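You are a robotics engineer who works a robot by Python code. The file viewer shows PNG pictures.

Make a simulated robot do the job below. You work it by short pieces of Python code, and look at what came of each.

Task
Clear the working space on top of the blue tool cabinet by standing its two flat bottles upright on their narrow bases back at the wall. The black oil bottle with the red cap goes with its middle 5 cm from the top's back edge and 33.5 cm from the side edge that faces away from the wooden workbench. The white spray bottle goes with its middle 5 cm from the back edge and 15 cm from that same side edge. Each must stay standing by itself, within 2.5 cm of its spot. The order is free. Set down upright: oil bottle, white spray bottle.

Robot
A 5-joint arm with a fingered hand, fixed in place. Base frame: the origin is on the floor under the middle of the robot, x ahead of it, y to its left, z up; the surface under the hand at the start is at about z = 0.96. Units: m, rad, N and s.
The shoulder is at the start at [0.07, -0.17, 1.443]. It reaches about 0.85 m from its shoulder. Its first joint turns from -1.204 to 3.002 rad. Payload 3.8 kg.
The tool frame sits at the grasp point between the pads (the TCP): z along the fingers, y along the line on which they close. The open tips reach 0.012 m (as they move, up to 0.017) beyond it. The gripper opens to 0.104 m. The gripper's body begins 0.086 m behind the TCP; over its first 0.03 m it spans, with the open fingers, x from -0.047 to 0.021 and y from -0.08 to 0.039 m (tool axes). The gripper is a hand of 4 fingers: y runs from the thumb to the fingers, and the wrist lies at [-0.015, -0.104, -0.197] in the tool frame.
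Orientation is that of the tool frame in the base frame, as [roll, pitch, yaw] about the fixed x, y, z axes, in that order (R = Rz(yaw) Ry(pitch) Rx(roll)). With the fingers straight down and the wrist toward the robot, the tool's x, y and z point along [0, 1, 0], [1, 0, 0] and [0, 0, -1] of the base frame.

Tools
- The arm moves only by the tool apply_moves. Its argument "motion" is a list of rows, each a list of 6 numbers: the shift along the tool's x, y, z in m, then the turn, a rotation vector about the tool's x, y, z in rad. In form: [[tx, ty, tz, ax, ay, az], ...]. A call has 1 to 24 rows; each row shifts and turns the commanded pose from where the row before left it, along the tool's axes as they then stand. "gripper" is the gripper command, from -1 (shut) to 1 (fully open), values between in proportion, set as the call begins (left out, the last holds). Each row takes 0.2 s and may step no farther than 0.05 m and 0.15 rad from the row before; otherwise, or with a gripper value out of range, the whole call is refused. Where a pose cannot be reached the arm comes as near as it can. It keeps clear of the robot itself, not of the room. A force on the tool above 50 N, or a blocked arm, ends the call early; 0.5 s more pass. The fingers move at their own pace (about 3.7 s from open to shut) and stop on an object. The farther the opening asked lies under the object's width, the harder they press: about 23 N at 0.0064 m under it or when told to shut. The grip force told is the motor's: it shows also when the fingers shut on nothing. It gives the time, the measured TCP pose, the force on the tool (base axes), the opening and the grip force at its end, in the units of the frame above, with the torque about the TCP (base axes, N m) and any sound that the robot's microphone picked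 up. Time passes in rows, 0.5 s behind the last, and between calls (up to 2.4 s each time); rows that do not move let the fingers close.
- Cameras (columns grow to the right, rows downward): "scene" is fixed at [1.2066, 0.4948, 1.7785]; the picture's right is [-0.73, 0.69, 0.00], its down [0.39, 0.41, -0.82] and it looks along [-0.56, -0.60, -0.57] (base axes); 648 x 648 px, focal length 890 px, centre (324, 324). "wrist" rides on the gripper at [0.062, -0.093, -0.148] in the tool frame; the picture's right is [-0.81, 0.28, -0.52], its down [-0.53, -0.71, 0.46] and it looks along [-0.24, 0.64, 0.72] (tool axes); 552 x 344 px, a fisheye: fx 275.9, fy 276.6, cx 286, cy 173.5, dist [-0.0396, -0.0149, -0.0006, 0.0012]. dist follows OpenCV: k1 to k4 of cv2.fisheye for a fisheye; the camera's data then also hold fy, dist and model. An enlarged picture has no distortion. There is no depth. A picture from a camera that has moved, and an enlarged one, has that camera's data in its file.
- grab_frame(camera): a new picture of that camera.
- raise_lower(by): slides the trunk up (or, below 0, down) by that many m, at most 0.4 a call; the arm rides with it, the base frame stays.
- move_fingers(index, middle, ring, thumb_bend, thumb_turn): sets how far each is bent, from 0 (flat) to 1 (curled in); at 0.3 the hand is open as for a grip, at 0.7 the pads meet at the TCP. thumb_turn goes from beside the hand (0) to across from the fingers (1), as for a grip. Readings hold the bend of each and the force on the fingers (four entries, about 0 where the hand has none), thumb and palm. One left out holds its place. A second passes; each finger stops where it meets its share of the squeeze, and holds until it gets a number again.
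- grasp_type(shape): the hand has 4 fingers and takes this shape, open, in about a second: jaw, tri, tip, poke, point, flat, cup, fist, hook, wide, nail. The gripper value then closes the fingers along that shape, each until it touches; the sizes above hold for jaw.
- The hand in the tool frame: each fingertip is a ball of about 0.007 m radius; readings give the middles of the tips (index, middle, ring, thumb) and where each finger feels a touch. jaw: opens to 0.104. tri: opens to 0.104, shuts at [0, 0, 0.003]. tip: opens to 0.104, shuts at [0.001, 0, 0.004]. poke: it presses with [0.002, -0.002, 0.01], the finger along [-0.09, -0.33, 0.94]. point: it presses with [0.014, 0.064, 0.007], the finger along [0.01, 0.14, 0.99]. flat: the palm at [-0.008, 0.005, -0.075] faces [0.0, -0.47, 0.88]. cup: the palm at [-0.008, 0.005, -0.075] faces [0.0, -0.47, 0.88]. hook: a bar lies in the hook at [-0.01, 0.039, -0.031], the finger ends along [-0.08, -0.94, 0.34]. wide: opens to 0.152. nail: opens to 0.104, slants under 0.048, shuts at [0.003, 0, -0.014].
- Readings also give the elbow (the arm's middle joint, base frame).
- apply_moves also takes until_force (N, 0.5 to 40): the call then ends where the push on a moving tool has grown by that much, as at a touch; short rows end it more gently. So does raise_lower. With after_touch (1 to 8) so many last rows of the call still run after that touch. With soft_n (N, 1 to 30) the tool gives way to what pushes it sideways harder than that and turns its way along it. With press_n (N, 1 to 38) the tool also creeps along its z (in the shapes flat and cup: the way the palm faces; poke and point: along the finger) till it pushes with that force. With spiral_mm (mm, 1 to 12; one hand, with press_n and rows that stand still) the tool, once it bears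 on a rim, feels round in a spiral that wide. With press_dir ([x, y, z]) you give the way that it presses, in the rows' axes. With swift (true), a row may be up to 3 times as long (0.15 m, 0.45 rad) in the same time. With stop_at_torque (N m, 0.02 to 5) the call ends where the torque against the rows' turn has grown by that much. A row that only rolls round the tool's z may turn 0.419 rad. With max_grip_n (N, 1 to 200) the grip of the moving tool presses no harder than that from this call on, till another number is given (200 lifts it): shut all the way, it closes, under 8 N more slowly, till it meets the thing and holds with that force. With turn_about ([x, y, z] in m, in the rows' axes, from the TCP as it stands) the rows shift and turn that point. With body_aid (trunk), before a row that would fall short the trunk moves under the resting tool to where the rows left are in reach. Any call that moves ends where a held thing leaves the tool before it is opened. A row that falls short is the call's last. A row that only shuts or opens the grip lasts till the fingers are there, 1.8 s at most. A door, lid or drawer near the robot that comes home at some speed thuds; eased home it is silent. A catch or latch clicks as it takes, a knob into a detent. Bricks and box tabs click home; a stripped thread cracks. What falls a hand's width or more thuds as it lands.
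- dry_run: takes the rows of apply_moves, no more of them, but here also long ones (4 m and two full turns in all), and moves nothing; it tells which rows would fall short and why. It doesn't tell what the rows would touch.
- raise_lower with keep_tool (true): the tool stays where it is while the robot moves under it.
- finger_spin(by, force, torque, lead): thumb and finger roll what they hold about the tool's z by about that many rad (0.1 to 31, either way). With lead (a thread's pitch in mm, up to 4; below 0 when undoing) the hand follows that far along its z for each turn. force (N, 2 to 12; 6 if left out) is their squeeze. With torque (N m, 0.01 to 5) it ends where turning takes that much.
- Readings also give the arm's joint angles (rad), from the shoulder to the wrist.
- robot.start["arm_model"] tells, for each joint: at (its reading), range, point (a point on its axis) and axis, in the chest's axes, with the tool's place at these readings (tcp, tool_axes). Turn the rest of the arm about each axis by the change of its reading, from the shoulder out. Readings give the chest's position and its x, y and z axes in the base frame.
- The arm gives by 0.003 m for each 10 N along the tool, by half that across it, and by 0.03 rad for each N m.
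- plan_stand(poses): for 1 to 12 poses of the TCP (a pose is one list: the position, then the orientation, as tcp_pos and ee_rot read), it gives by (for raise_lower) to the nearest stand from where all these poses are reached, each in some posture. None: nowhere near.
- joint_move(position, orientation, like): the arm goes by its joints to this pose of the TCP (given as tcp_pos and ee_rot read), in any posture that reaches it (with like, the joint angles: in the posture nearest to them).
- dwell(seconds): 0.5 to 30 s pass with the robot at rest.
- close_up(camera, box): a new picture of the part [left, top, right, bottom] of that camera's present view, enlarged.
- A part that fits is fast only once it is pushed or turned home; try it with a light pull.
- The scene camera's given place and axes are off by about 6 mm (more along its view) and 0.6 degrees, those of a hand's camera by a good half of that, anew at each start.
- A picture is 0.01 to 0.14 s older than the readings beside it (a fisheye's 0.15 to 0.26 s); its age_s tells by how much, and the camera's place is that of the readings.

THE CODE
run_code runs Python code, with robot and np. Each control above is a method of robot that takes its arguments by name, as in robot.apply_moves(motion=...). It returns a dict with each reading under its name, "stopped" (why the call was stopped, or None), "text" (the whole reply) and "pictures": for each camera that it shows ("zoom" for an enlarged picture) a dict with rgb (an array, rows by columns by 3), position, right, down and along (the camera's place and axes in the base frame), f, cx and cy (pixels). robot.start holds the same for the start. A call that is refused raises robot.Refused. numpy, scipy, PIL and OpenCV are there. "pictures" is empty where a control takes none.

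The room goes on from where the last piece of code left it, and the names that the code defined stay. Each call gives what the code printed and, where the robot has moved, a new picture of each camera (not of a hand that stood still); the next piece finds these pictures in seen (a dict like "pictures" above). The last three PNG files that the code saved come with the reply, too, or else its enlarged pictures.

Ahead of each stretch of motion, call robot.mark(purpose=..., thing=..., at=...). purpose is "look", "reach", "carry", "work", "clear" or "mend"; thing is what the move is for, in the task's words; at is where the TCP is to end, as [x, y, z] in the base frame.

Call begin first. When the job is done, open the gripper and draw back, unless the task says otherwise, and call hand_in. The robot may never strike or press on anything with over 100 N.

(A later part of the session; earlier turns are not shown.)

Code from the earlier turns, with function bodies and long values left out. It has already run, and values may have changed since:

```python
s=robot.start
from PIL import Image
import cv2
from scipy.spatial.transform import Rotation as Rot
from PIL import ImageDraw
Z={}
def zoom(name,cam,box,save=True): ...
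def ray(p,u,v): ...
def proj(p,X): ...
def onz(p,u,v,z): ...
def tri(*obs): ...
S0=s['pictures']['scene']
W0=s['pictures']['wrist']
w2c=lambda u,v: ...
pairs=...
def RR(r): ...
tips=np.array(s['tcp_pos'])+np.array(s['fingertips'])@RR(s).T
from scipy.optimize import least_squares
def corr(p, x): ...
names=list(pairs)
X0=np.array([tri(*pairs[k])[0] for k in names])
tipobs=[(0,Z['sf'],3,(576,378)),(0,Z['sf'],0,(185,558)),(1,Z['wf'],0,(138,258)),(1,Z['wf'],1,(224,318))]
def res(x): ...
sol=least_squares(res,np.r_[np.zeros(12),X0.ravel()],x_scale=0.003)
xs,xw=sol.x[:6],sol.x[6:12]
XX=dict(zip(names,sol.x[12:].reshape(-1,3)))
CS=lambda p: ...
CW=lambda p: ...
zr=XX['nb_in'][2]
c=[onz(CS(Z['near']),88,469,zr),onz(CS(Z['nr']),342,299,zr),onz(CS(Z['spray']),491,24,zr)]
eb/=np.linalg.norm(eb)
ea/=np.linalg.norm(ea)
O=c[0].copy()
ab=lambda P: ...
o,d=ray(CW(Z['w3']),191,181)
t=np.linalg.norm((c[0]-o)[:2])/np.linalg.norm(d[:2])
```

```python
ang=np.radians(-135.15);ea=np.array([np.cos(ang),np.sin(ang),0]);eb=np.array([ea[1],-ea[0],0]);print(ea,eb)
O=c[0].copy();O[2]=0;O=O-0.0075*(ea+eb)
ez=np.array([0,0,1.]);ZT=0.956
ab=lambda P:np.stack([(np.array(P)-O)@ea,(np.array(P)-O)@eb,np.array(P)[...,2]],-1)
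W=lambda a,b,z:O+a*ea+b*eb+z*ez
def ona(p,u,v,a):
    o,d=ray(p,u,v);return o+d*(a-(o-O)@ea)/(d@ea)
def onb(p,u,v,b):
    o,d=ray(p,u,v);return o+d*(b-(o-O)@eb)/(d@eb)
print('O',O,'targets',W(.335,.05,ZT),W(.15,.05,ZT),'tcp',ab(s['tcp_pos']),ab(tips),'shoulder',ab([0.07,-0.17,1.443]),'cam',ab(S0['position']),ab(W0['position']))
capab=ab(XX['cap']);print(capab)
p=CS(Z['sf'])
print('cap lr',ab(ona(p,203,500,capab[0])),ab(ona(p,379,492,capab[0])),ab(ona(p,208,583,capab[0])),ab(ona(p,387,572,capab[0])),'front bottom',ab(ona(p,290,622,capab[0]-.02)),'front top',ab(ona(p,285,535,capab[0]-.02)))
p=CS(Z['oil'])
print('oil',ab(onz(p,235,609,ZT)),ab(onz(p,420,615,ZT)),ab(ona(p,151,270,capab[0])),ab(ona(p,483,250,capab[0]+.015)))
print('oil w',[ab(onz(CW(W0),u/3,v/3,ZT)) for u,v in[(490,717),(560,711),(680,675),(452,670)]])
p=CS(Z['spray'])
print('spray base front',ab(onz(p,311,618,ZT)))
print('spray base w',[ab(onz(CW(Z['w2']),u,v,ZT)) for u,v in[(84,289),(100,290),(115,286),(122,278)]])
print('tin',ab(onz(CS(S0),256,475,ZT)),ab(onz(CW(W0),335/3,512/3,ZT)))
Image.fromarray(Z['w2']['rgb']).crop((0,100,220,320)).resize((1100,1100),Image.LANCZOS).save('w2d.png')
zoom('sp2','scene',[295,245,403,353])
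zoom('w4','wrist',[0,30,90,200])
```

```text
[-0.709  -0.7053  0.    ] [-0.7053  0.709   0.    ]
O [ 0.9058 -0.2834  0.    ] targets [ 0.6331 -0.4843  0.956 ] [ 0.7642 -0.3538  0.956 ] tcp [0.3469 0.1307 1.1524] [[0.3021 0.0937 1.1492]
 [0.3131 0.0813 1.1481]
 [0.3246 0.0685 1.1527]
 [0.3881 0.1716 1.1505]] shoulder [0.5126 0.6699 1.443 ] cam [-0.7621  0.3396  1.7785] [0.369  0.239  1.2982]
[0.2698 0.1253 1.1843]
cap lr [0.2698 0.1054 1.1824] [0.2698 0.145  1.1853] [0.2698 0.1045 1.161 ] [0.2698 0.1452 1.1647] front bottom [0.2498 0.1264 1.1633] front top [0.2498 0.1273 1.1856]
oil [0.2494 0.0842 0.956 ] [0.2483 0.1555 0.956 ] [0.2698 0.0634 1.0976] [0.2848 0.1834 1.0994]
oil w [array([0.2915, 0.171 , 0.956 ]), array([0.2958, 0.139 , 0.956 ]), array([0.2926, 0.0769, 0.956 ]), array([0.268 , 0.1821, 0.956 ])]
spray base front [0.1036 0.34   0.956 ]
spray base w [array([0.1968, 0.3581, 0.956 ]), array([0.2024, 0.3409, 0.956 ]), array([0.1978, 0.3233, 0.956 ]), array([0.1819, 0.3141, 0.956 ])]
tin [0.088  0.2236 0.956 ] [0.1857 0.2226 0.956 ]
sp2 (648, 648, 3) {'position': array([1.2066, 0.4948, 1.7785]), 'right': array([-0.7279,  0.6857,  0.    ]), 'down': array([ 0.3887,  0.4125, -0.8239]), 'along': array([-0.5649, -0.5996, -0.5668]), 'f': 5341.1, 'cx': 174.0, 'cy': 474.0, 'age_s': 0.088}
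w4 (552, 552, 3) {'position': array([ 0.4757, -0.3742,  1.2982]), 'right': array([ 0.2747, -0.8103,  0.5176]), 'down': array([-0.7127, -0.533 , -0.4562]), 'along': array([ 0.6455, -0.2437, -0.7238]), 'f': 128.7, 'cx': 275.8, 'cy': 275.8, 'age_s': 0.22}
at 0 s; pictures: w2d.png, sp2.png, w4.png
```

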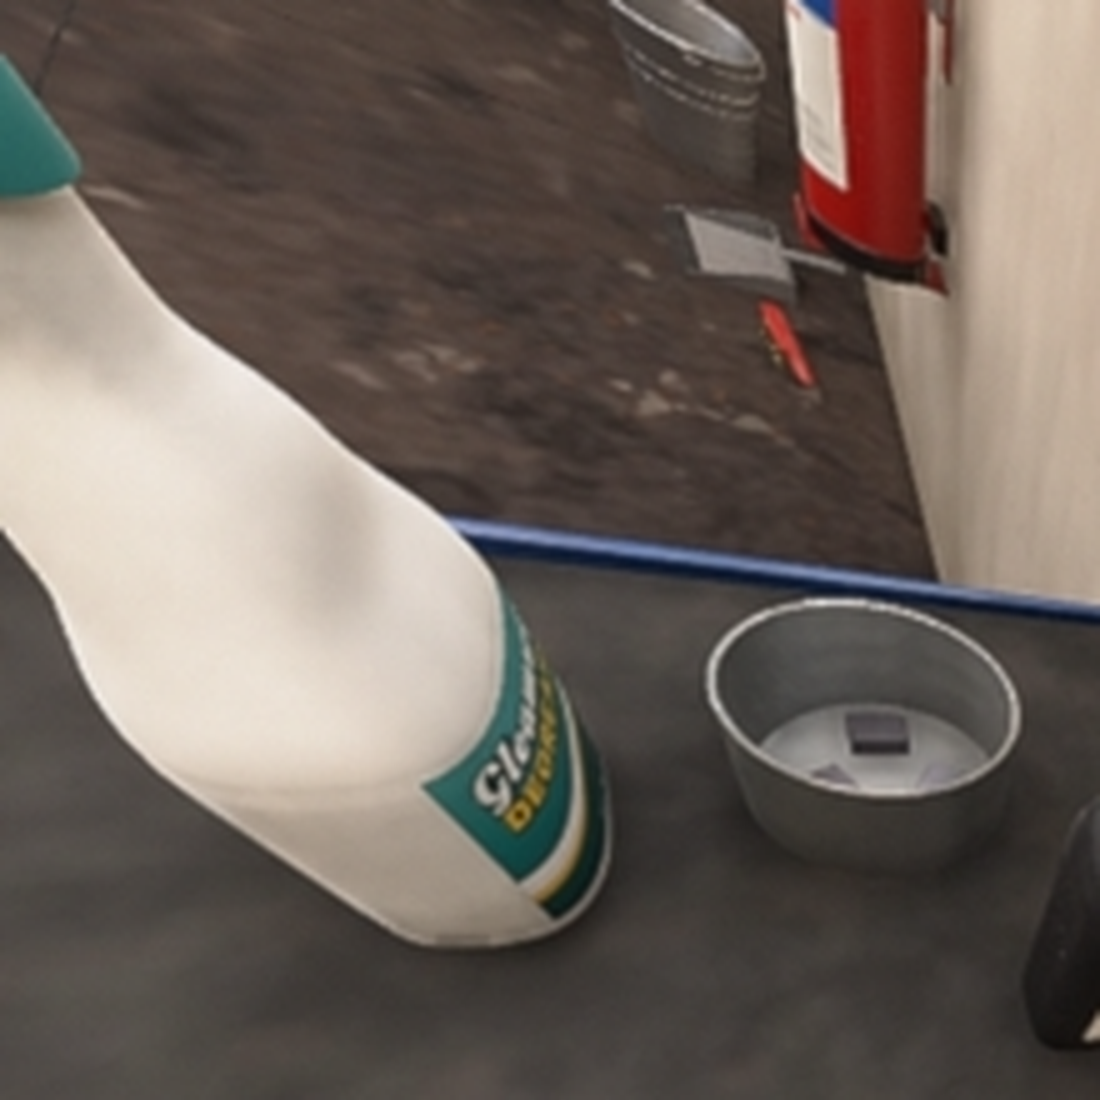

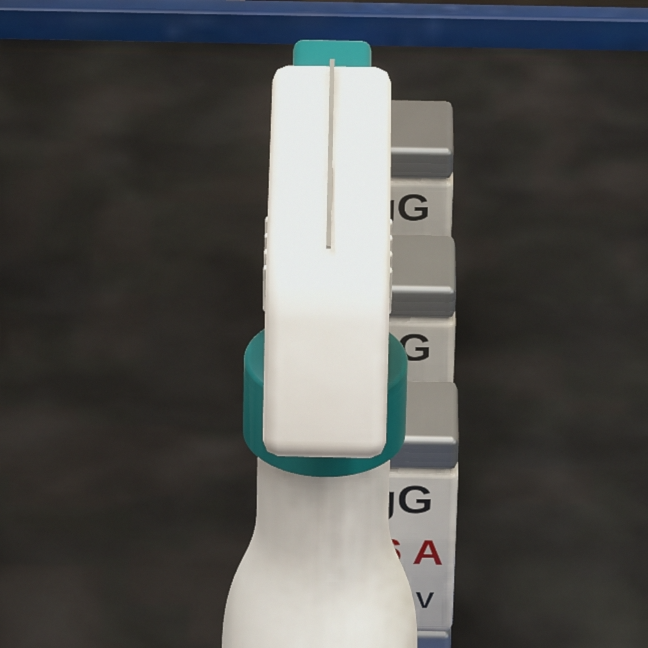

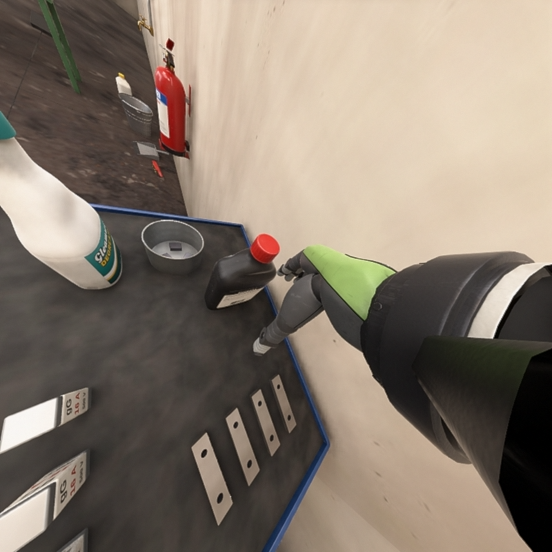

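```python
am=s['arm_model'];IDX=[0,1,3,5,6]
AT=np.array(am['at']);PT=np.array(am['point']);AX=np.array(am['axis']);RG=np.array(am['range'])
T0p=np.array(am['tcp']);T0R=np.array(am['tool_axes']).T
def rv(a,t):
    a=a/np.linalg.norm(a);K=np.array([[0,-a[2],a[1]],[a[2],0,-a[0]],[-a[1],a[0],0]])
    return np.eye(3)+np.sin(t)*K+(1-np.cos(t))*K@K
def fk(q,full=False):
    # q: 5 joints + chest height
    R=np.eye(3);t=np.array([0,0,q[5]]);pts=[]
    for k,i in enumerate(IDX):
        pts.append(R@PT[i]+t)
        Ri=rv(AX[i],q[k]-AT[i]);t=t+R@(PT[i]-Ri@PT[i]);R=R@Ri
    if full: return R@T0p+t,R@T0R,np.array(pts)
    return R@T0p+t,R@T0R
LO=np.r_[RG[IDX,0],1.4433-0.896];HI=np.r_[RG[IDX,1],1.4433+0.044]
q0=np.r_[AT[IDX],1.4433]
def ik(p,R,qi,n=0):
    def f(q):
        a,B=fk(q);return np.r_[a-p,0.3*Rot.from_matrix(B@R.T).as_rotvec()]
    best=None
    for t in range(n+1):
        st=np.clip(qi,LO+1e-6,HI-1e-6) if t==0 else np.r_[np.random.uniform(LO[:5],HI[:5]),np.random.uniform(1.2,1.48)]
        r=least_squares(f,st,bounds=(LO,HI),max_nfev=60)
        e=np.linalg.norm(r.fun)
        if best is None or e<best[1]-1e-6: best=(r.x,e)
        if best[1]<1e-4: break
    return best
def Rdown(yaw,tx=0,ty=0):
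    # yaw: heading of the tool's y axis (deg, base frame); then turns about tool x, y
    y=np.radians(yaw);Y=np.array([np.cos(y),np.sin(y),0]);Zz=-ez
    return np.stack([np.cross(Y,Zz),Y,Zz],1)@Rot.from_euler('XY',[tx,ty],degrees=True).as_matrix()
print(fk(q0))
places={'oil0':W(.27,.125,1.172),'oil1':W(.335,.05,1.172),'sp0':W(.153,.341,1.20),'sp1':W(.15,.05,1.20)}
for k,P in places.items():
    print(k,P)
    for yaw in range(-135,100,15):
        q,e=ik(P,Rdown(yaw),q0,4);print('  ',yaw,q.round(2),round(e,4))
```

```text
(array([ 0.5683, -0.4355,  1.1531]), array([[-0.0001,  1.    ,  0.    ],
       [ 1.    ,  0.0001, -0.0002],
       [-0.0002,  0.    , -1.    ]]))
oil0 [ 0.6263 -0.3852  1.172 ]
   -135 [ 0.93  0.4   0.88 -2.01  2.03  1.49] 0.1187
   -120 [ 0.81  0.43  1.14 -2.01  1.76  1.49] 0.1181
   -105 [ 0.73  0.45  1.3  -1.96  1.51  1.49] 0.1099
   -90 [ 0.7   0.46  1.38 -1.87  1.27  1.48] 0.0939
   -75 [ 0.7   0.47  1.45 -1.82  1.03  1.45] 0.0707
   -60 [ 0.72  0.45  1.49 -1.77  0.79  1.43] 0.0416
   -45 [-1.15  2.57  1.43 -0.15 -3.    1.49] 0.1019
   -30 [ 1.3   0.41  1.32 -2.01  0.16  1.19] 0.0071
   -15 [ 1.79  0.38  0.84 -1.97 -0.13  1.04] 0.0
   0 [-0.92  2.54  1.44  0.13  2.54  1.41] 0.0
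   15 [-0.72  2.52  1.3   0.54  2.33  1.29] 0.0
   30 [-0.6   2.55  1.15  0.87  2.17  1.2 ] 0.0238
   45 [-0.59  2.51  1.2   0.93  1.92  1.22] 0.0531
   60 [-0.61  2.5   1.2   1.03  1.67  1.24] 0.077
   75 [-0.67  2.51  1.16  1.16  1.41  1.25] 0.0945
   90 [-0.76  2.55  1.05  1.33  1.16  1.26] 0.1042
oil1 [ 0.6331 -0.4843  1.172 ]
   -135 [ 0.9   0.53  0.92 -1.96  1.92  1.49] 0.1158
   -120 [ 0.83  0.55  1.03 -1.88  1.66  1.49] 0.1092
   -105 [ 0.79  0.56  1.11 -1.78  1.42  1.49] 0.0952
   -90 [ 0.77  0.57  1.16 -1.69  1.19  1.48] 0.0744
   -75 [ 0.78  0.56  1.2  -1.63  0.95  1.46] 0.0475
   -60 [ 0.8   0.55  1.2  -1.57  0.72  1.44] 0.0158
   -45 [ 1.2   0.56  1.17 -1.8   0.32  1.25] 0.0
   -30 [-1.15  2.44  1.21  0.04  2.88  1.48] 0.0403
   -15 [-1.14  2.47  1.14  0.18  2.69  1.46] 0.0
   0 [-0.92  2.42  1.08  0.49  2.42  1.36] 0.0
   15 [-0.78  2.46  0.82  0.96  2.26  1.21] 0.0116
   30 [-0.72  2.44  0.9   1.01  2.03  1.22] 0.0415
   45 [-0.71  2.42  0.93  1.08  1.79  1.23] 0.068
   60 [-0.73  2.41  0.93  1.19  1.55  1.24] 0.09
   75 [-0.79  2.43  0.88  1.32  1.3   1.26] 0.1062
   90 [-0.9   2.48  0.78  1.48  1.04  1.27] 0.1153
sp0 [ 0.5569 -0.1496  1.2   ]
   -135 [ 1.4  -0.08  0.03 -2.01  2.56  1.49] 0.1355
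   -120 [ 1.43 -0.07  0.03 -1.99  2.32  1.49] 0.1743
   -105 [ 0.64  0.15  1.47 -2.01  1.68  1.49] 0.1983
   -90 [ 0.53  0.19  1.72 -2.01  1.41  1.49] 0.1812
   -75 [ 0.5   0.19  1.85 -2.01  1.16  1.49] 0.1584
   -60 [ 0.5   0.18  1.93 -2.01  0.92  1.49] 0.1325
   -45 [ 0.53  0.15  1.99 -2.01  0.68  1.47] 0.1043
   -30 [ 0.57  0.1   2.02 -2.01  0.44  1.44] 0.0723
   -15 [ 2.47 -0.01  0.03 -1.87  0.22  0.9 ] 0.0467
   0 [ 0.47 -0.01  1.98 -1.81 -0.    1.49] 0.0024
   15 [ 0.63 -0.07  2.01 -2.01 -0.22  1.42] 0.0328
   30 [ 0.62 -0.12  1.98 -2.01 -0.44  1.43] 0.0665
   45 [ 0.6  -0.17  1.92 -2.01 -0.67  1.46] 0.0974
   60 [-0.3   2.56  2.    0.47  1.86  1.29] 0.1172
   75 [-0.34  2.51  1.97  0.59  1.59  1.31] 0.1336
   90 [-0.4   2.53  1.91  0.73  1.33  1.32] 0.1472
sp1 [ 0.7642 -0.3538  1.2   ]
   -135 [ 1.19  0.29  0.55 -1.84  2.11  1.49] 0.1811
   -120 [ 1.12  0.32  0.67 -1.76  1.8   1.49] 0.1812
   -105 [ 1.07  0.34  0.77 -1.66  1.51  1.49] 0.1722
   -90 [-1.15  2.57  1.05  0.39 -2.32  1.45] 0.2494
   -75 [ 1.03  0.34  0.82 -1.43  0.98  1.49] 0.1283
   -60 [ 1.04  0.33  0.79 -1.32  0.74  1.49] 0.0965
   -45 [ 1.07  0.31  0.74 -1.24  0.51  1.48] 0.0603
   -30 [ 1.14  0.28  0.64 -1.16  0.29  1.47] 0.0214
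   -15 [ 1.62  0.28  0.29 -1.27 -0.02  1.28] 0.0
   0 [ 1.84  0.27  0.03 -1.21 -0.25  1.23] 0.0346
   15 [ 1.88  0.26  0.03 -1.27 -0.46  1.21] 0.077
   30 [ 1.89  0.24  0.03 -1.34 -0.67  1.2 ] 0.1176
   45 [ 1.88  0.23  0.03 -1.41 -0.91  1.22] 0.154
   60 [-0.68  2.57  1.21  0.81  1.7   1.28] 0.1846
   75 [-0.71  2.57  1.17  0.95  1.43  1.29] 0.2029
   90 [-0.77  2.57  1.12  1.09  1.15  1.31] 0.2155
at 0 s; pictures: none, as the robot has not moved
```

```python
def rvb(a,t):
    a=a/np.linalg.norm(a);K=np.array([[0,-a[2],a[1]],[a[2],0,-a[0]],[-a[1],a[0],0]])
    return np.eye(3)+np.sin(t)[:,None,None]*K+(1-np.cos(t))[:,None,None]*(K@K)
def fkb(Q):
    n=len(Q);R=np.tile(np.eye(3),(n,1,1));t=np.zeros((n,3));t[:,2]=Q[:,5];pts=[];axs=[]
    for k,i in enumerate(IDX):
        pts.append(R@PT[i]+t);axs.append(R@AX[i])
        Ri=rvb(AX[i],Q[:,k]-AT[i]);t=t+np.einsum('nij,nj->ni',R,PT[i]-Ri@PT[i]);R=R@Ri
    return R@T0p+t,R@T0R,np.stack(pts,1),np.stack(axs,1)
def sample(P,n=40000):
    Q=np.random.uniform(LO,HI,(n,6))
    for it in range(30):
        p,R,pts,axs=fkb(Q)
        J=np.cross(axs,p[:,None]-pts).transpose(0,2,1)[:,:,:3]
        e=P-p
        dq=np.einsum('nji,nj->ni',J,np.linalg.solve(J@J.transpose(0,2,1)+1e-4*np.eye(3),e[:,:,None])[:,:,0])
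        Q[:,:3]+=np.clip(dq,-.4,.4);Q=np.clip(Q,LO,HI)
    p,R,pts,axs=fkb(Q);ok=np.linalg.norm(p-P,axis=1)<1e-3
    return Q[ok],R[ok],pts[ok],axs[ok]
print('J7 axis in tool',T0R.T@AX[6],'pt',T0R.T@(PT[6]-T0p))
SM={k:sample(P) for k,P in places.items()}
im=Image.new('RGB',(1200,1200),'white');d=ImageDraw.Draw(im)
for j,(k,(Q,R,pts,axs)) in enumerate(SM.items()):
    cx,cy=300+600*(j%2),300+600*(j//2);h=axs[:,4]
    pol=np.degrees(np.arccos(-h[:,2]));az=np.arctan2(h[:,1],h[:,0])
    for q,r_,a_ in zip(Q,pol,az):
        if r_<115: d.point((cx+2.5*r_*np.cos(a_),cy-2.5*r_*np.sin(a_)),fill='red' if q[1]>1.57 else 'blue')
    for r_ in(30,60,90): d.ellipse((cx-2.5*r_,cy-2.5*r_,cx+2.5*r_,cy+2.5*r_),outline='black')
    for a_ in range(0,360,30): d.line((cx,cy,cx+280*np.cos(np.radians(a_)),cy-280*np.sin(np.radians(a_))),fill='gray')
    d.text((cx-280,cy-280),k,fill='black')
im.save('feas.png')
```

```text
J7 axis in tool [-0.      0.6018  0.7986] pt [-0.015  -0.0713 -0.1534]
at 0 s; pictures: feas.png
```

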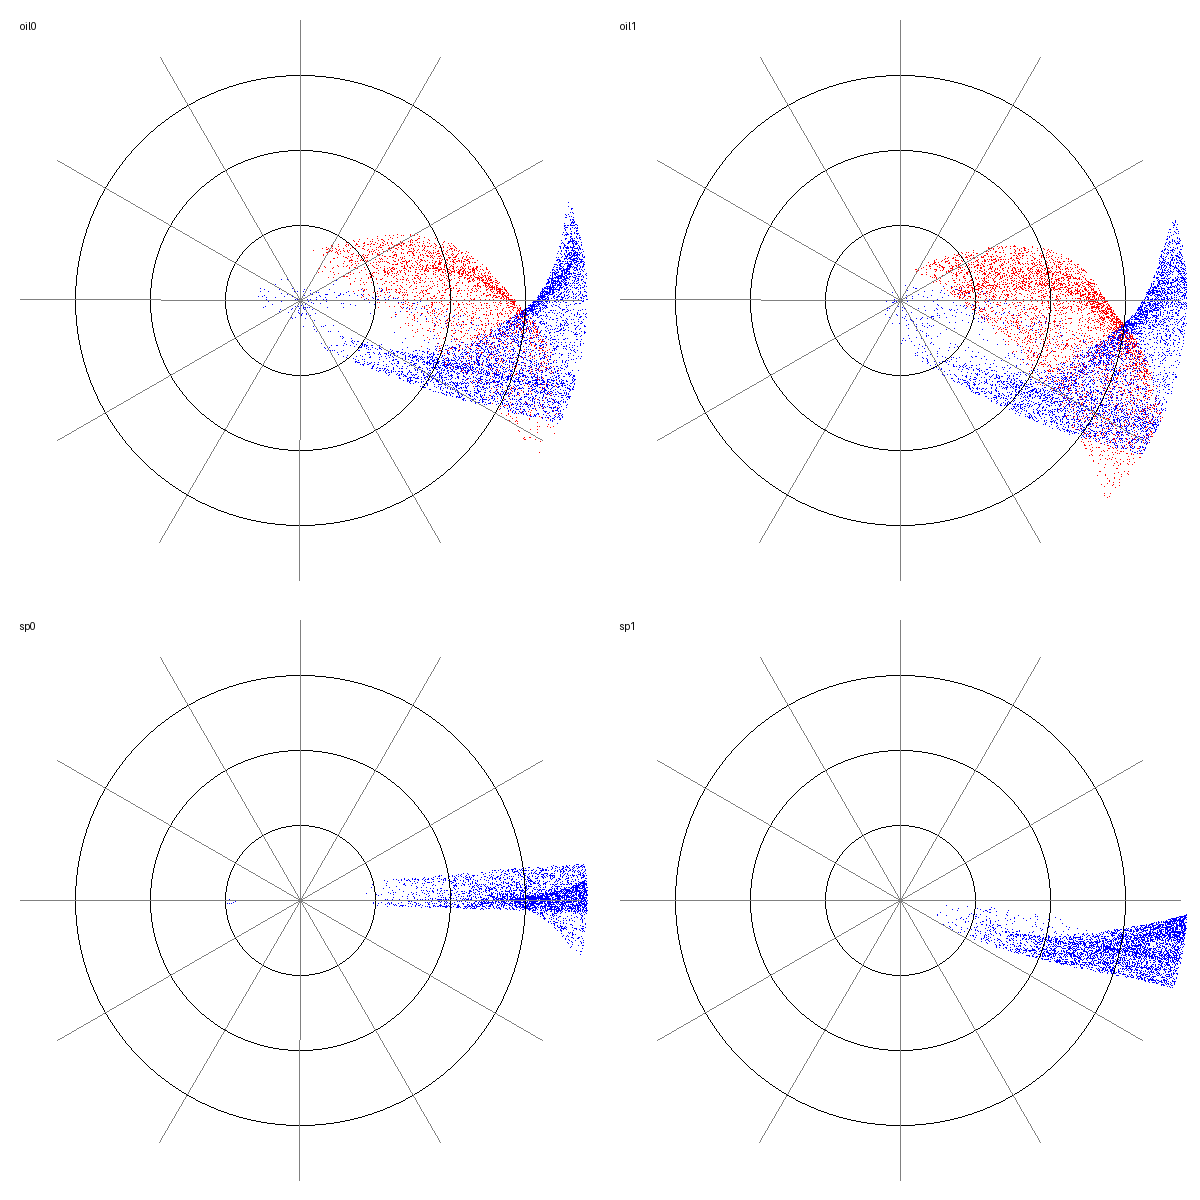

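```python
def rows_between(p0,R0,poses):
    out=[]
    for p,R in poses:
        out.append(list(np.r_[R0.T@(p-p0),Rot.from_matrix(R0.T@R).as_rotvec()]));p0,R0=p,R
    return [[float(x) for x in r] for r in out]
p0=np.array(s['tcp_pos']);R0=RR(s)
eul=lambda R:[float(x) for x in Rot.from_matrix(R).as_euler('xyz')]
for yaw in (3,6,10,15,20,-5,-10):
    r=robot.dry_run(motion=rows_between(p0,R0,[(p0,Rdown(yaw))]))
    print(yaw,ik(p0,Rdown(yaw),q0),r['text'])
print(r)
for k,yaw in(('oil0',15),('oil0',-15),('oil1',-45),('sp1',-15)):
    r=robot.plan_stand(poses=[list(map(float,places[k]))+eul(Rdown(yaw))]);print(k,yaw,r)
```

```text
3 (array([-0.8974,  2.3001,  1.5168,  0.0966,  2.2589,  1.4329]), np.float64(1.7541536847104075e-10)) every row is in reach
fingertips at the last pose, as now bent (base frame): [[0.626, -0.427, 1.15], [0.628, -0.444, 1.149], [0.629, -0.461, 1.153], [0.509, -0.439, 1.151]]
6 (array([-0.8723,  2.29  ,  1.5035,  0.1513,  2.2082,  1.4228]), np.float64(1.663287769349412e-08)) would fall short: row 1 (row 1: the arm can't take that pose from this posture; short by 0.001 m and 0.087 rad; no clear posture reaches the last pose from here; with body_aid the robot looks for a place from which the rows are in reach)
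fingertips at the last pose, as now bent (base frame): [[0.625, -0.424, 1.15], [0.628, -0.44, 1.149], [0.63, -0.457, 1.153], [0.51, -0.442, 1.151]]
10 (array([-0.8419,  2.2801,  1.4821,  0.2271,  2.1451,  1.4092]), np.float64(4.312223635186693e-12)) would fall short: row 1 (row 1: the arm can't take that pose from this posture; short by 0.001 m and 0.157 rad; no clear posture reaches the last pose from here; with body_aid the robot looks for a place from which the rows are in reach)
fingertips at the last pose, as now bent (base frame): [[0.624, -0.42, 1.15], [0.628, -0.436, 1.149], [0.631, -0.453, 1.153], [0.51, -0.446, 1.151]]
15 (array([-0.8076,  2.2733,  1.4497,  0.3269,  2.0732,  1.3915]), np.float64(2.4269122158073017e-09)) would fall short: row 1 (row 1: the arm can't take that pose from this posture; short by 0.001 m and 0.262 rad; the last pose is in reach with the trunk moved by -0.05 m; with body_aid the robot looks for a place from which the rows are in reach)
fingertips at the last pose, as now bent (base frame): [[0.623, -0.415, 1.15], [0.628, -0.431, 1.149], [0.633, -0.447, 1.153], [0.511, -0.451, 1.151]]
20 (array([-0.7756,  2.2729,  1.4109,  0.4332,  2.0089,  1.372 ]), np.float64(6.068739530042293e-13)) would fall short: row 1 (row 1: the arm can't take that pose from this posture; short by 0.001 m and 0.332 rad; no clear posture reaches the last pose from here; with body_aid the robot looks for a place from which the rows are in reach)
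fingertips at the last pose, as now bent (base frame): [[0.621, -0.41, 1.15], [0.628, -0.426, 1.149], [0.633, -0.442, 1.153], [0.513, -0.456, 1.151]]
-5 (array([-0.9775,  2.3391,  1.5384, -0.0403,  2.4104,  1.4612]), np.float64(2.0100332034011806e-10)) would fall short: row 1 (row 1: the arm can't take that pose from this posture; short by 0.001 m and 0.07 rad; no clear posture reaches the last pose from here; with body_aid the robot looks for a place from which the rows are in reach)
fingertips at the last pose, as now bent (base frame): [[0.627, -0.435, 1.15], [0.626, -0.452, 1.149], [0.625, -0.469, 1.153], [0.51, -0.431, 1.151]]
-10 (array([-1.0412,  2.3732,  1.5389, -0.1187,  2.519 ,  1.4814]), np.float64(1.5771726826621105e-07)) would fall short: row 1 (row 1: the arm can't take that pose from this posture; short by 0.001 m and 0.157 rad; no clear posture reaches the last pose from here; it does with the tool turned by [0.209, 0.157, 0.0] rad about the base axes; with body_aid the robot looks for a place from which the rows are in reach)
fingertips at the last pose, as now bent (base frame): [[0.627, -0.44, 1.15], [0.625, -0.457, 1.149], [0.622, -0.474, 1.153], [0.51, -0.426, 1.151]]
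{'stopped': None, 'text': "would fall short: row 1 (row 1: the arm can't take that pose from this posture; short by 0.001 m and 0.157 rad; no clear posture reaches the last pose from here; it does with the tool turned by [0.209, 0.157, 0.0] rad about the base axes; with body_aid the robot looks for a place from which the rows are in reach)\nfingertips at the last pose, as now bent (base frame): [[0.627, -0.44, 1.15], [0.625, -0.457, 1.149], [0.622, -0.474, 1.153], [0.51, -0.426, 1.151]]", 'would fall short': "row 1 (row 1: the arm can't take that pose from this posture; short by 0.001 m and 0.157 rad; no clear posture reaches the last pose from here; it does with the tool turned by [0.209, 0.157, 0.0] rad about the base axes; with body_aid the robot looks for a place from which the rows are in reach)", 'fingertips at the last pose, as now bent (base frame)': [[0.627, -0.44, 1.15], [0.625, -0.457, 1.149], [0.622, -0.474, 1.153], [0.51, -0.426, 1.151]], 'pictures': {}}
oil0 15 {'stopped': None, 'text': 'by: None', 'by': None, 'pictures': {}}
oil0 -15 {'stopped': None, 'text': 'by: -0.4', 'by': -0.4, 'pictures': {}}
oil1 -45 {'stopped': None, 'text': 'by: -0.2', 'by': -0.2, 'pictures': {}}
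sp1 -15 {'stopped': None, 'text': 'by: None', 'by': None, 'pictures': {}}
at 0 s; pictures: scene, wrist
```

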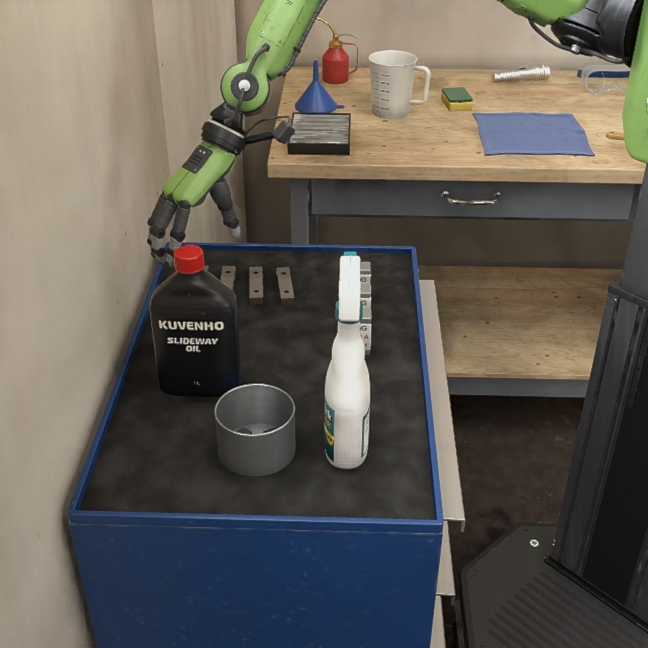

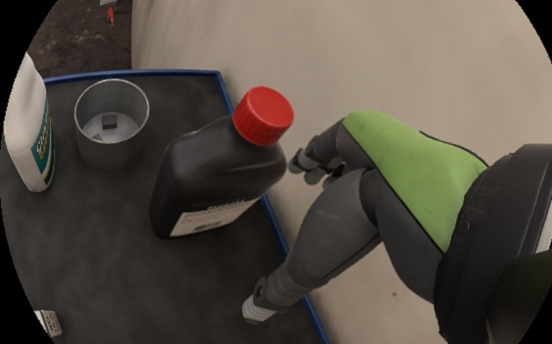

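```python
def ikb(P,Rt,Q,free=6,m=0.04,iters=40):
    Q=Q.copy();lo=LO+np.r_[[m]*5,0.003];hi=HI-np.r_[[m]*5,0.003];lo[2]=0.2
    for it in range(iters):
        p,R,pts,axs=fkb(Q)
        J=np.zeros((len(Q),6,6));J[:,:3,:5]=np.cross(axs,p[:,None]-pts).transpose(0,2,1);J[:,3:,:5]=0.3*axs.transpose(0,2,1)
        if free==6: J[:,2,5]=1
        e=np.c_[P-p,0.3*Rot.from_matrix(Rt@R.transpose(0,2,1)).as_rotvec()]
        dq=np.einsum('nji,nj->ni',J,np.linalg.solve(J@J.transpose(0,2,1)+2e-5*np.eye(6),e[:,:,None])[:,:,0])
        dq/=np.maximum(1,np.abs(dq).max(1)/0.3)[:,None]
        Q=np.clip(Q+dq,lo,hi)
    return Q,np.linalg.norm(e,axis=1)
print(Rdown(0,10).T@-ez)
yaws=np.arange(-130,130,2.)
qb=np.array([1.2,.45,1.2,-1.7,0.2,1.25])
for nm,qi in(('red',q0),('blue',qb)):
  for de in (0,5,10,15):
    for ph in (-30,-20,-10,0,10,20,30):
        Rt=np.array([Rdown(y,de,ph) for y in yaws]);o=[]
        for k in('oil0','oil1'):
            Q,e=ikb(places[k],Rt,np.tile(qi,(len(yaws),1)));ok=np.where(e<3e-4)[0]
            if len(ok): i=ok[-1] if k=='oil0' else ok[0];o.append((yaws[i],Q[i].round(2)))
        if len(o)==2: print(nm,de,ph,'turn',o[0][0]-o[1][0],*o[0],*o[1])
```

```text
[0.     0.1736 0.9848]
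red 0 -30 turn 34.0 50.0 [-0.51  2.49  1.47  0.45  1.56  1.22] 16.0 [-1.08  2.48  1.36 -0.16  1.97  1.46]
red 0 -20 turn 30.0 40.0 [-0.62  2.51  1.41  0.46  1.79  1.27] 10.0 [-1.08  2.47  1.27  0.04  2.14  1.45]
red 0 -10 turn 26.0 26.0 [-0.72  2.52  1.38  0.43  2.07  1.31] 0.0 [-1.09  2.47  1.18  0.17  2.38  1.45]
red 0 0 turn 28.0 16.0 [-0.7   2.52  1.28  0.58  2.32  1.28] -12.0 [-1.09  2.45  1.15  0.23  2.63  1.44]
red 0 10 turn 30.0 4.0 [-0.68  2.5   1.25  0.63  2.58  1.26] -26.0 [-1.08  2.42  1.18  0.18  2.9   1.44]
red 0 20 turn 22.0 -6.0 [-0.58  2.51  1.15  0.78  2.84  1.18] -28.0 [-0.89  2.34  1.2   0.32  2.93  1.37]
red 5 -30 turn 32.0 54.0 [-0.57  2.51  1.45  0.47  1.48  1.25] 22.0 [-1.08  2.49  1.31 -0.02  1.86  1.45]
red 5 10 turn 24.0 0.0 [-0.81  2.52  1.25  0.56  2.64  1.32] -24.0 [-1.1   2.44  1.06  0.38  2.91  1.43]
red 5 20 turn 16.0 -8.0 [-0.68  2.5   1.18  0.72  2.86  1.24] -24.0 [-0.89  2.38  1.02  0.59  2.94  1.33]
blue 0 -30 turn 38.0 30.0 [ 2.24  0.32  0.23 -1.66 -1.04  0.93] -8.0 [ 1.03  0.53  1.36 -1.68 -0.39  1.28]
blue 0 -20 turn 42.0 20.0 [ 2.14  0.33  0.33 -1.74 -0.81  0.97] -22.0 [ 0.91  0.53  1.28 -1.59 -0.06  1.37]
blue 0 -10 turn 46.0 10.0 [ 2.15  0.35  0.25 -1.72 -0.6   0.99] -36.0 [ 0.97  0.54  1.22 -1.66  0.2   1.36]
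blue 0 0 turn 48.0 -4.0 [ 2.11  0.37  0.31 -1.76 -0.31  1.  ] -52.0 [ 0.94  0.55  1.23 -1.67  0.54  1.37]
blue 0 10 turn 50.0 -16.0 [ 2.16  0.39  0.24 -1.72 -0.06  0.99] -66.0 [ 0.93  0.57  1.3  -1.72  0.84  1.35]
blue 0 20 turn 50.0 -28.0 [ 2.19  0.39  0.24 -1.71  0.2   0.96] -78.0 [ 0.79  0.58  1.4  -1.66  1.17  1.38]
blue 0 30 turn 46.0 -38.0 [ 2.24  0.4   0.25 -1.67  0.43  0.92] -84.0 [ 0.9   0.61  1.51 -1.76  1.28  1.29]
blue 5 -30 turn 42.0 34.0 [ 2.22  0.32  0.22 -1.69 -1.12  0.95] -8.0 [ 0.88  0.51  1.29 -1.56 -0.36  1.38]
blue 5 -20 turn 44.0 24.0 [ 2.12  0.33  0.3  -1.77 -0.89  0.99] -20.0 [ 1.01  0.52  1.18 -1.65 -0.15  1.36]
blue 5 -10 turn 50.0 12.0 [ 2.08  0.35  0.28 -1.78 -0.64  1.02] -38.0 [ 0.93  0.52  1.08 -1.57  0.25  1.43]
blue 5 0 turn 54.0 -2.0 [ 2.08  0.38  0.25 -1.77 -0.35  1.03] -56.0 [ 0.93  0.53  1.1  -1.63  0.61  1.42]
blue 5 10 turn 56.0 -16.0 [ 2.12  0.39  0.21 -1.75 -0.05  1.02] -72.0 [ 0.91  0.55  1.2  -1.69  0.95  1.4 ]
blue 5 20 turn 54.0 -30.0 [ 2.14  0.4   0.27 -1.76  0.24  0.99] -84.0 [ 0.81  0.57  1.32 -1.68  1.27  1.4 ]
blue 5 30 turn 50.0 -40.0 [ 2.21  0.4   0.25 -1.72  0.48  0.95] -90.0 [ 0.85  0.6   1.46 -1.76  1.43  1.33]
blue 10 -30 turn 44.0 38.0 [ 2.17  0.32  0.26 -1.76 -1.21  0.97] -6.0 [ 0.85  0.49  1.18 -1.49 -0.4   1.43]
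blue 10 -20 turn 50.0 30.0 [ 2.12  0.33  0.21 -1.77 -1.    1.02] -20.0 [ 0.92  0.49  1.02 -1.5  -0.12  1.45]
blue 10 -10 turn 54.0 16.0 [ 2.05  0.36  0.25 -1.8  -0.71  1.05] -38.0 [ 1.    0.51  0.94 -1.58  0.21  1.43]
blue 10 0 turn 60.0 0.0 [ 2.04  0.38  0.21 -1.78 -0.38  1.07] -60.0 [ 0.98  0.52  0.95 -1.62  0.66  1.44]
blue 10 10 turn 62.0 -18.0 [ 2.05  0.4   0.26 -1.81 -0.02  1.05] -80.0 [ 0.88  0.53  1.06 -1.63  1.11  1.45]
blue 10 20 turn 56.0 -32.0 [ 2.11  0.41  0.26 -1.79  0.29  1.01] -88.0 [ 0.99  0.57  1.26 -1.84  1.26  1.33]
blue 10 30 turn 54.0 -42.0 [ 2.19  0.41  0.22 -1.75  0.53  0.97] -96.0 [ 0.88  0.59  1.41 -1.8   1.53  1.34]
blue 15 -30 turn 46.0 44.0 [ 2.15  0.31  0.24 -1.79 -1.32  0.99] -2.0 [ 0.97  0.48  1.12 -1.59 -0.54  1.39]
blue 15 -20 turn 52.0 36.0 [ 2.08  0.33  0.21 -1.8  -1.12  1.04] -16.0 [ 1.04  0.48  0.92 -1.58 -0.25  1.42]
blue 15 -10 turn 56.0 20.0 [ 1.98  0.35  0.27 -1.84 -0.78  1.09] -36.0 [ 1.11  0.5   0.77 -1.57  0.14  1.43]
blue 15 0 turn 64.0 0.0 [ 1.96  0.38  0.26 -1.83 -0.38  1.1 ] -64.0 [ 1.07  0.52  0.79 -1.61  0.69  1.44]
blue 15 10 turn 68.0 -20.0 [ 1.99  0.4   0.26 -1.84  0.02  1.08] -88.0 [ 0.99  0.53  0.98 -1.73  1.2   1.43]
blue 15 20 turn 60.0 -34.0 [ 2.09  0.42  0.21 -1.8   0.33  1.04] -94.0 [ 1.08  0.57  1.18 -1.9   1.34  1.32]
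blue 15 30 turn 58.0 -46.0 [ 2.15  0.42  0.26 -1.8   0.62  0.98] -104.0 [ 0.86  0.57  1.36 -1.81  1.69  1.36]
at 0 s; pictures: none, as the robot has not moved
```

```python
def ikv(P,v,h,qi,d=-ez):
    # position and one tool direction v along d, trunk fixed at h
    def f(q):
        a,B=fk(np.r_[q,h]);return np.r_[a-P,0.3*(B@v-d)]
    r=least_squares(f,np.clip(qi[:5],LO[:5]+1e-6,HI[:5]-1e-6),bounds=(LO[:5],HI[:5]),max_nfev=100)
    return np.r_[r.x,h],np.linalg.norm(r.fun)
def ikmin(P,R,h,qi):
    def f(q):
        a,B=fk(np.r_[q,h]);return np.r_[100*(a-P),Rot.from_matrix(B@R.T).as_rotvec()]
    r=least_squares(f,np.clip(qi[:5],LO[:5]+1e-6,HI[:5]-1e-6),bounds=(LO[:5],HI[:5]));return np.r_[r.x,h],np.linalg.norm(r.fun[3:])
for yaw,tx,ty,dp in[(4,0,0,0),(4.5,0,0,0),(5,0,0,0),(0,0,4,0),(0,0,-4,0),(0,0,8,0),(0,0,-8,0),(0,8,0,0),(0,-8,0,0),(0,-20,0,0),(0,0,0,.01),(0,0,0,.02),(0,0,0,.04),(0,0,0,.08),(0,0,0,-.04),(30,0,0,0),(60,0,0,0)]:
    R=Rdown(yaw,tx,ty);P=p0+dp*ez
    r=robot.dry_run(motion=rows_between(p0,R0,[(P,R)]))
    q,e=ikv(P,np.array([0,0,1.]),1.4433,q0,R[:,2])
    print(yaw,tx,ty,dp,'min',round(ikmin(P,R,1.4433,q0)[1],3),'zkept',round(Rot.from_matrix(fk(q)[1]@R.T).magnitude(),3),round(e,4),'trunk',round(ik(P,R,q0)[0][5]-1.4433,3),r['text'].split('\n')[0][75:125])
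```

```text
4 0 0 0 min 0.034 zkept 0.071 0.0 trunk -0.014 ure; short by 0.001 m and 0.052 rad; no clear post
4.5 0 0 0 min 0.039 zkept 0.079 0.0 trunk -0.015 ure; short by 0.001 m and 0.07 rad; no clear postu
5 0 0 0 min 0.043 zkept 0.088 0.0 trunk -0.017 ure; short by 0.001 m and 0.07 rad; no clear postu
0 0 4 0 min 0.048 zkept 0.092 0.0 trunk -0.019 ure; short by 0.001 m and 0.07 rad; no clear postu
0 0 -4 0 min 0.044 zkept 0.098 0.0 trunk 0.019 ure; short by 0.001 m and 0.052 rad; no clear post
0 0 8 0 min 0.098 zkept 0.178 0.0 trunk -0.04 ure; short by 0.001 m and 0.14 rad; no clear postu
0 0 -8 0 min 0.085 zkept 0.211 0.0 trunk 0.038 ure; short by 0.001 m and 0.14 rad; no clear postu
0 8 0 0 min 0.066 zkept 0.121 0.0 trunk 0.031 ure; short by 0.002 m and 0.122 rad; no clear post
0 -8 0 0 min 0.089 zkept 0.202 0.0 trunk -0.032 ure; short by 0.001 m and 0.122 rad; no clear post
0 -20 0 0 min 0.244 zkept 0.554 0.0 trunk -0.078 ure; short by 0.001 m and 0.332 rad; no clear post
0 0 0 0.01 min 0.025 zkept 0.05 0.0 trunk 0.01 ure; short by 0.007 m and 0.0 rad; no clear postur
0 0 0 0.02 min 0.051 zkept 0.102 0.0 trunk 0.02 ure; short by 0.018 m and 0.0 rad; no clear postur
0 0 0 0.04 min 0.105 zkept 0.204 0.0 trunk 0.04 ure; short by 0.038 m and 0.0 rad; the last pose i
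0 0 0 0.08 min 0.207 zkept 0.384 0.0 trunk 0.044 ure; short by 0.078 m and 0.0 rad; no clear postur
0 0 0 -0.04 min 0.09 zkept 0.182 0.0 trunk -0.04 ure; short by 0.037 m and 0.0 rad; no clear postur
30 0 0 0 min 0.236 zkept 0.524 0.0 trunk -0.123 ure; short by 0.001 m and 0.524 rad; no clear post
60 0 0 0 min 0.4 zkept 1.048 0.0 trunk -0.214 ure; short by 0.001 m and 1.047 rad; no clear post
at 0 s; pictures: scene, wrist
```

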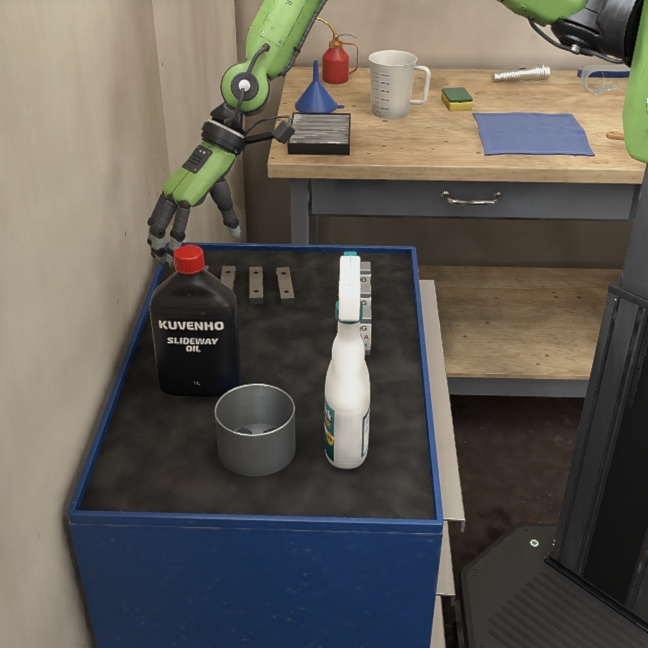

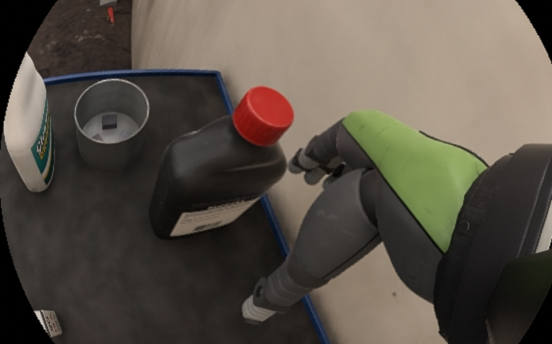

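```python
def jpath(qs,n):
    qs=np.array(qs);t=np.linspace(0,len(qs)-1,n+1)[1:]
    return np.stack([np.interp(t,np.arange(len(qs)),qs[:,j]) for j in range(6)],1)
def dry(qa,Q):
    return robot.dry_run(motion=rows_between(*fk(qa),[fk(q) for q in Q]))['text'].split('\n')[0]
qa,e=ikv(p0+0.05*ez,ez,1.4433,q0);print(qa,e,dry(q0,jpath([q0,qa],6)))
qa=q0+np.array([.3,-.2,.2,.2,-.4,0]);print(fk(qa)[0],dry(q0,jpath([q0,qa],12)))
qa=np.array([0.7,.4,1.7,-1.6,0.3,1.4433]);print(fk(qa)[0],dry(q0,jpath([q0,qa],24)))
for q in jpath([q0,qa],12): print(ab(fk(q)[0]))
print(dry(q0,[qa]))
```

```text
[-0.8108  2.2737  1.4531  0.317   2.0799  1.4433] 6.0001053186788355e-09 every row is in reach
[ 0.5322 -0.3682  1.2175] every row is in reach
[ 0.6404 -0.3625  1.2434] every row is in reach
[0.3786 0.0817 1.1961]
[0.4164 0.0453 1.2308]
[0.4554 0.0207 1.2537]
[0.4899 0.0067 1.2633]
[0.5146 0.0014 1.2601]
[0.5244 0.0031 1.247 ]
[0.5162 0.0104 1.2286]
[0.4887 0.0225 1.2105]
[0.4433 0.0395 1.1988]
[0.3836 0.0623 1.1985]
[0.315  0.0924 1.213 ]
[0.244  0.1312 1.2434]
would fall short: row 1 (row 1: the arm can't take that pose from this posture; short by 0.133 m and 0.506 rad; another posture of the arm reaches the last pose; with body_aid the robot looks for a place from which the rows are in reach)
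at 0 s; pictures: scene, wrist
```

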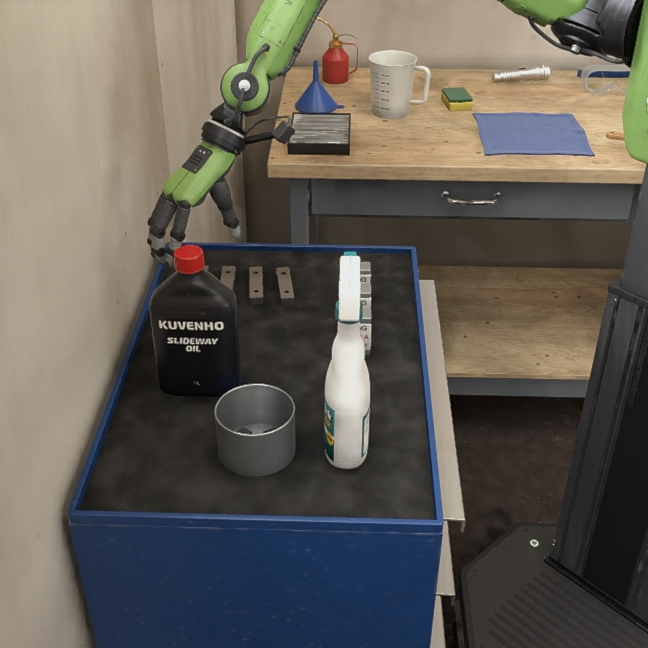

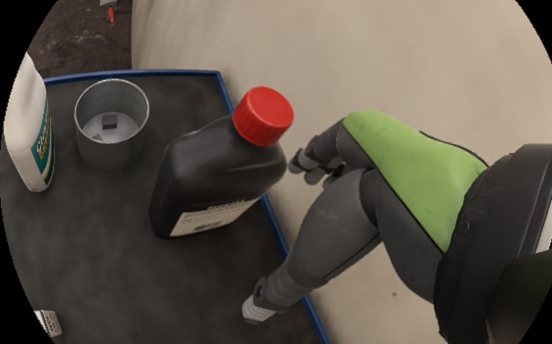

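```python
def yawof(R): return np.degrees(np.arctan2(R[1,1],R[0,1]))
def vof(de,ph): return Rdown(0,de,ph).T@-ez
hs=np.arange(1.0,1.49,0.04)
print(hs)
for de in(0,6,12):
  for ph in(0,10,20):
    for k,P in(('oil0',places['oil0']),('oil1',W(.335,.058,1.172))):
        o=[]
        for h in hs:
            q,e=ikv(P,vof(de,ph),h,np.array([1.4,.45,1.,-1.8,.3]))
            o.append('%4.0f'%yawof(fk(q)[1]) if e<1e-4 else '   .')
        print(de,ph,k,' '.join(o))
for ph in(-40,-50,-60,-75,-90):
    for k in('sp0','sp1'):
        o=[]
        for h in hs:
            q,e=ikv(places[k],vof(0,ph),h,np.array([1.,.1,1.5,-1.3,-1.]))
            o.append('%4.0f'%yawof(fk(q)[1]) if e<1e-4 else '   .')
        print(ph,k,' '.join(o),q.round(2))
```

```text
[1.   1.04 1.08 1.12 1.16 1.2  1.24 1.28 1.32 1.36 1.4  1.44 1.48]
0 0 oil0   -5  -15    .    .    .    .  -36  -38  -40  -41  -41  -41  -41
0 0 oil1    .    .  -20  -29  -35  -40  -44  -48  -50  -52  -53  -54  -53
0 10 oil0  -23  -30    .    .    .    .    .  -53  -54  -55  -56  -55  -55
0 10 oil1    .    .  -37  -45  -51  -56  -60  -63  -65  -67  -68  -68  -67
0 20 oil0  -40    .    .    .    .    .  -63  -65  -66  -66  -66  -66  -65
0 20 oil1    .  -46  -54  -60  -65  -69  -73  -75  -77  -78  -78  -78  -77
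6 0 oil0    .   -4  -16    .    .    .    .  -40  -42  -44  -45  -46  -46
6 0 oil1    .    .    .  -19  -30  -37  -43  -48  -52  -55  -57  -58  -58
6 10 oil0    .  -26    .    .    .    .    .    .  -59  -61  -62  -62  -62
6 10 oil1    .    .    .  -41  -49  -56  -62  -66  -70  -72  -74  -75  -75
6 20 oil0  -37    .    .    .    .    .    .    .  -72  -73  -73  -73  -72
6 20 oil1    .    .  -52  -61  -67  -72  -77  -80  -83  -85  -86  -86  -85
12 0 oil0    .    .    .    .    .    .    .    .  -45  -48  -51  -52  -53
12 0 oil1    .    .    .    .    .  -31  -40  -47  -53  -58  -61  -63  -64
12 10 oil0    .    .  -30    .    .    .    .    .    .  -69  -71  -72  -72
12 10 oil1    .    .    .    .  -45  -56  -64  -70  -76  -80  -82  -84  -85
12 20 oil0    .  -44    .    .    .    .    .    .    .  -81  -82  -83  -82
12 20 oil1    .    .    .  -60  -70  -77  -82  -87  -91  -93  -95  -96  -96
-40 sp0    .    .    .    .    .    .    .    .    .   48   48   47   47 [ 0.29 -0.11  2.15 -1.53 -1.08  1.48]
-40 sp1    .    .    .   29   27   26   25   24   23   23   23   23   23 [ 0.9   0.23  0.98 -0.99 -0.77  1.48]
-50 sp0    .    .    .    .    .    .    .    .   53   53   52   52   51 [ 0.19 -0.13  2.19 -1.35 -1.25  1.48]
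-50 sp1    .   36   34   32   31   30   30   29   29   29   29   30   30 [ 0.8   0.23  1.1  -0.89 -0.91  1.48]
-60 sp0    .    .    .    .    .    .   57   57   56   56   55   55   54 [ 0.09 -0.16  2.2  -1.14 -1.41  1.48]
-60 sp1   39   37   36   35   34   34   34   34   34   34   34   35   35 [ 0.71  0.24  1.17 -0.74 -1.04  1.48]
-75 sp0    .    .    .    .   60   60   60   59   58   57   56   55   54 [-0.04 -0.21  2.15 -0.76 -1.63  1.48]
-75 sp1   40   39   39   38   38   38   38   39   39   40   40   41   42 [ 0.61  0.24  1.2  -0.46 -1.21  1.48]
-90 sp0   60   61   61   61   60   60   59   57   56   54   53   52   51 [-0.12 -0.26  2.03 -0.34 -1.83  1.48]
-90 sp1   40   40   40   40   40   41   41   42   43   44   44   45   45 [ 0.55  0.25  1.11 -0.1  -1.36  1.48]
at 0 s; pictures: none, as the robot has not moved
```

```python
def bright(p,name,g=0.5,scale=1):
    a=(255*(p['rgb']/255.)**g).astype(np.uint8);im=Image.fromarray(a)
    if scale!=1: im=im.resize((int(im.width*scale),int(im.height*scale)),Image.LANCZOS)
    im.save(name+'.png');return im
bright(zoom('ob','scene',[142,305,250,413],False),'ob')
bright(zoom('ow','wrist',[140,125,270,255],False),'ow',scale=2)
bright(zoom('rim','scene',[90,300,198,408],False),'rim',0.7)
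```

```text
ob (648, 648, 3) {'position': array([1.2066, 0.4948, 1.7785]), 'right': array([-0.7279,  0.6857,  0.    ]), 'down': array([ 0.3887,  0.4125, -0.8239]), 'along': array([-0.5649, -0.5996, -0.5668]), 'f': 5341.1, 'cx': 1092.0, 'cy': 114.0, 'age_s': 0.088}
ow (552, 552, 3) {'position': array([ 0.4757, -0.3742,  1.2982]), 'right': array([ 0.2747, -0.8103,  0.5176]), 'down': array([-0.7127, -0.533 , -0.4562]), 'along': array([ 0.6455, -0.2437, -0.7238]), 'f': 984.5, 'cx': 609.0, 'cy': 204.3, 'age_s': 0.22}
rim (648, 648, 3) {'position': array([1.2066, 0.4948, 1.7785]), 'right': array([-0.7279,  0.6857,  0.    ]), 'down': array([ 0.3887,  0.4125, -0.8239]), 'along': array([-0.5649, -0.5996, -0.5668]), 'f': 5341.1, 'cx': 1404.0, 'cy': 144.0, 'age_s': 0.088}
at 0 s; pictures: ob.png, ow.png, rim.png
```

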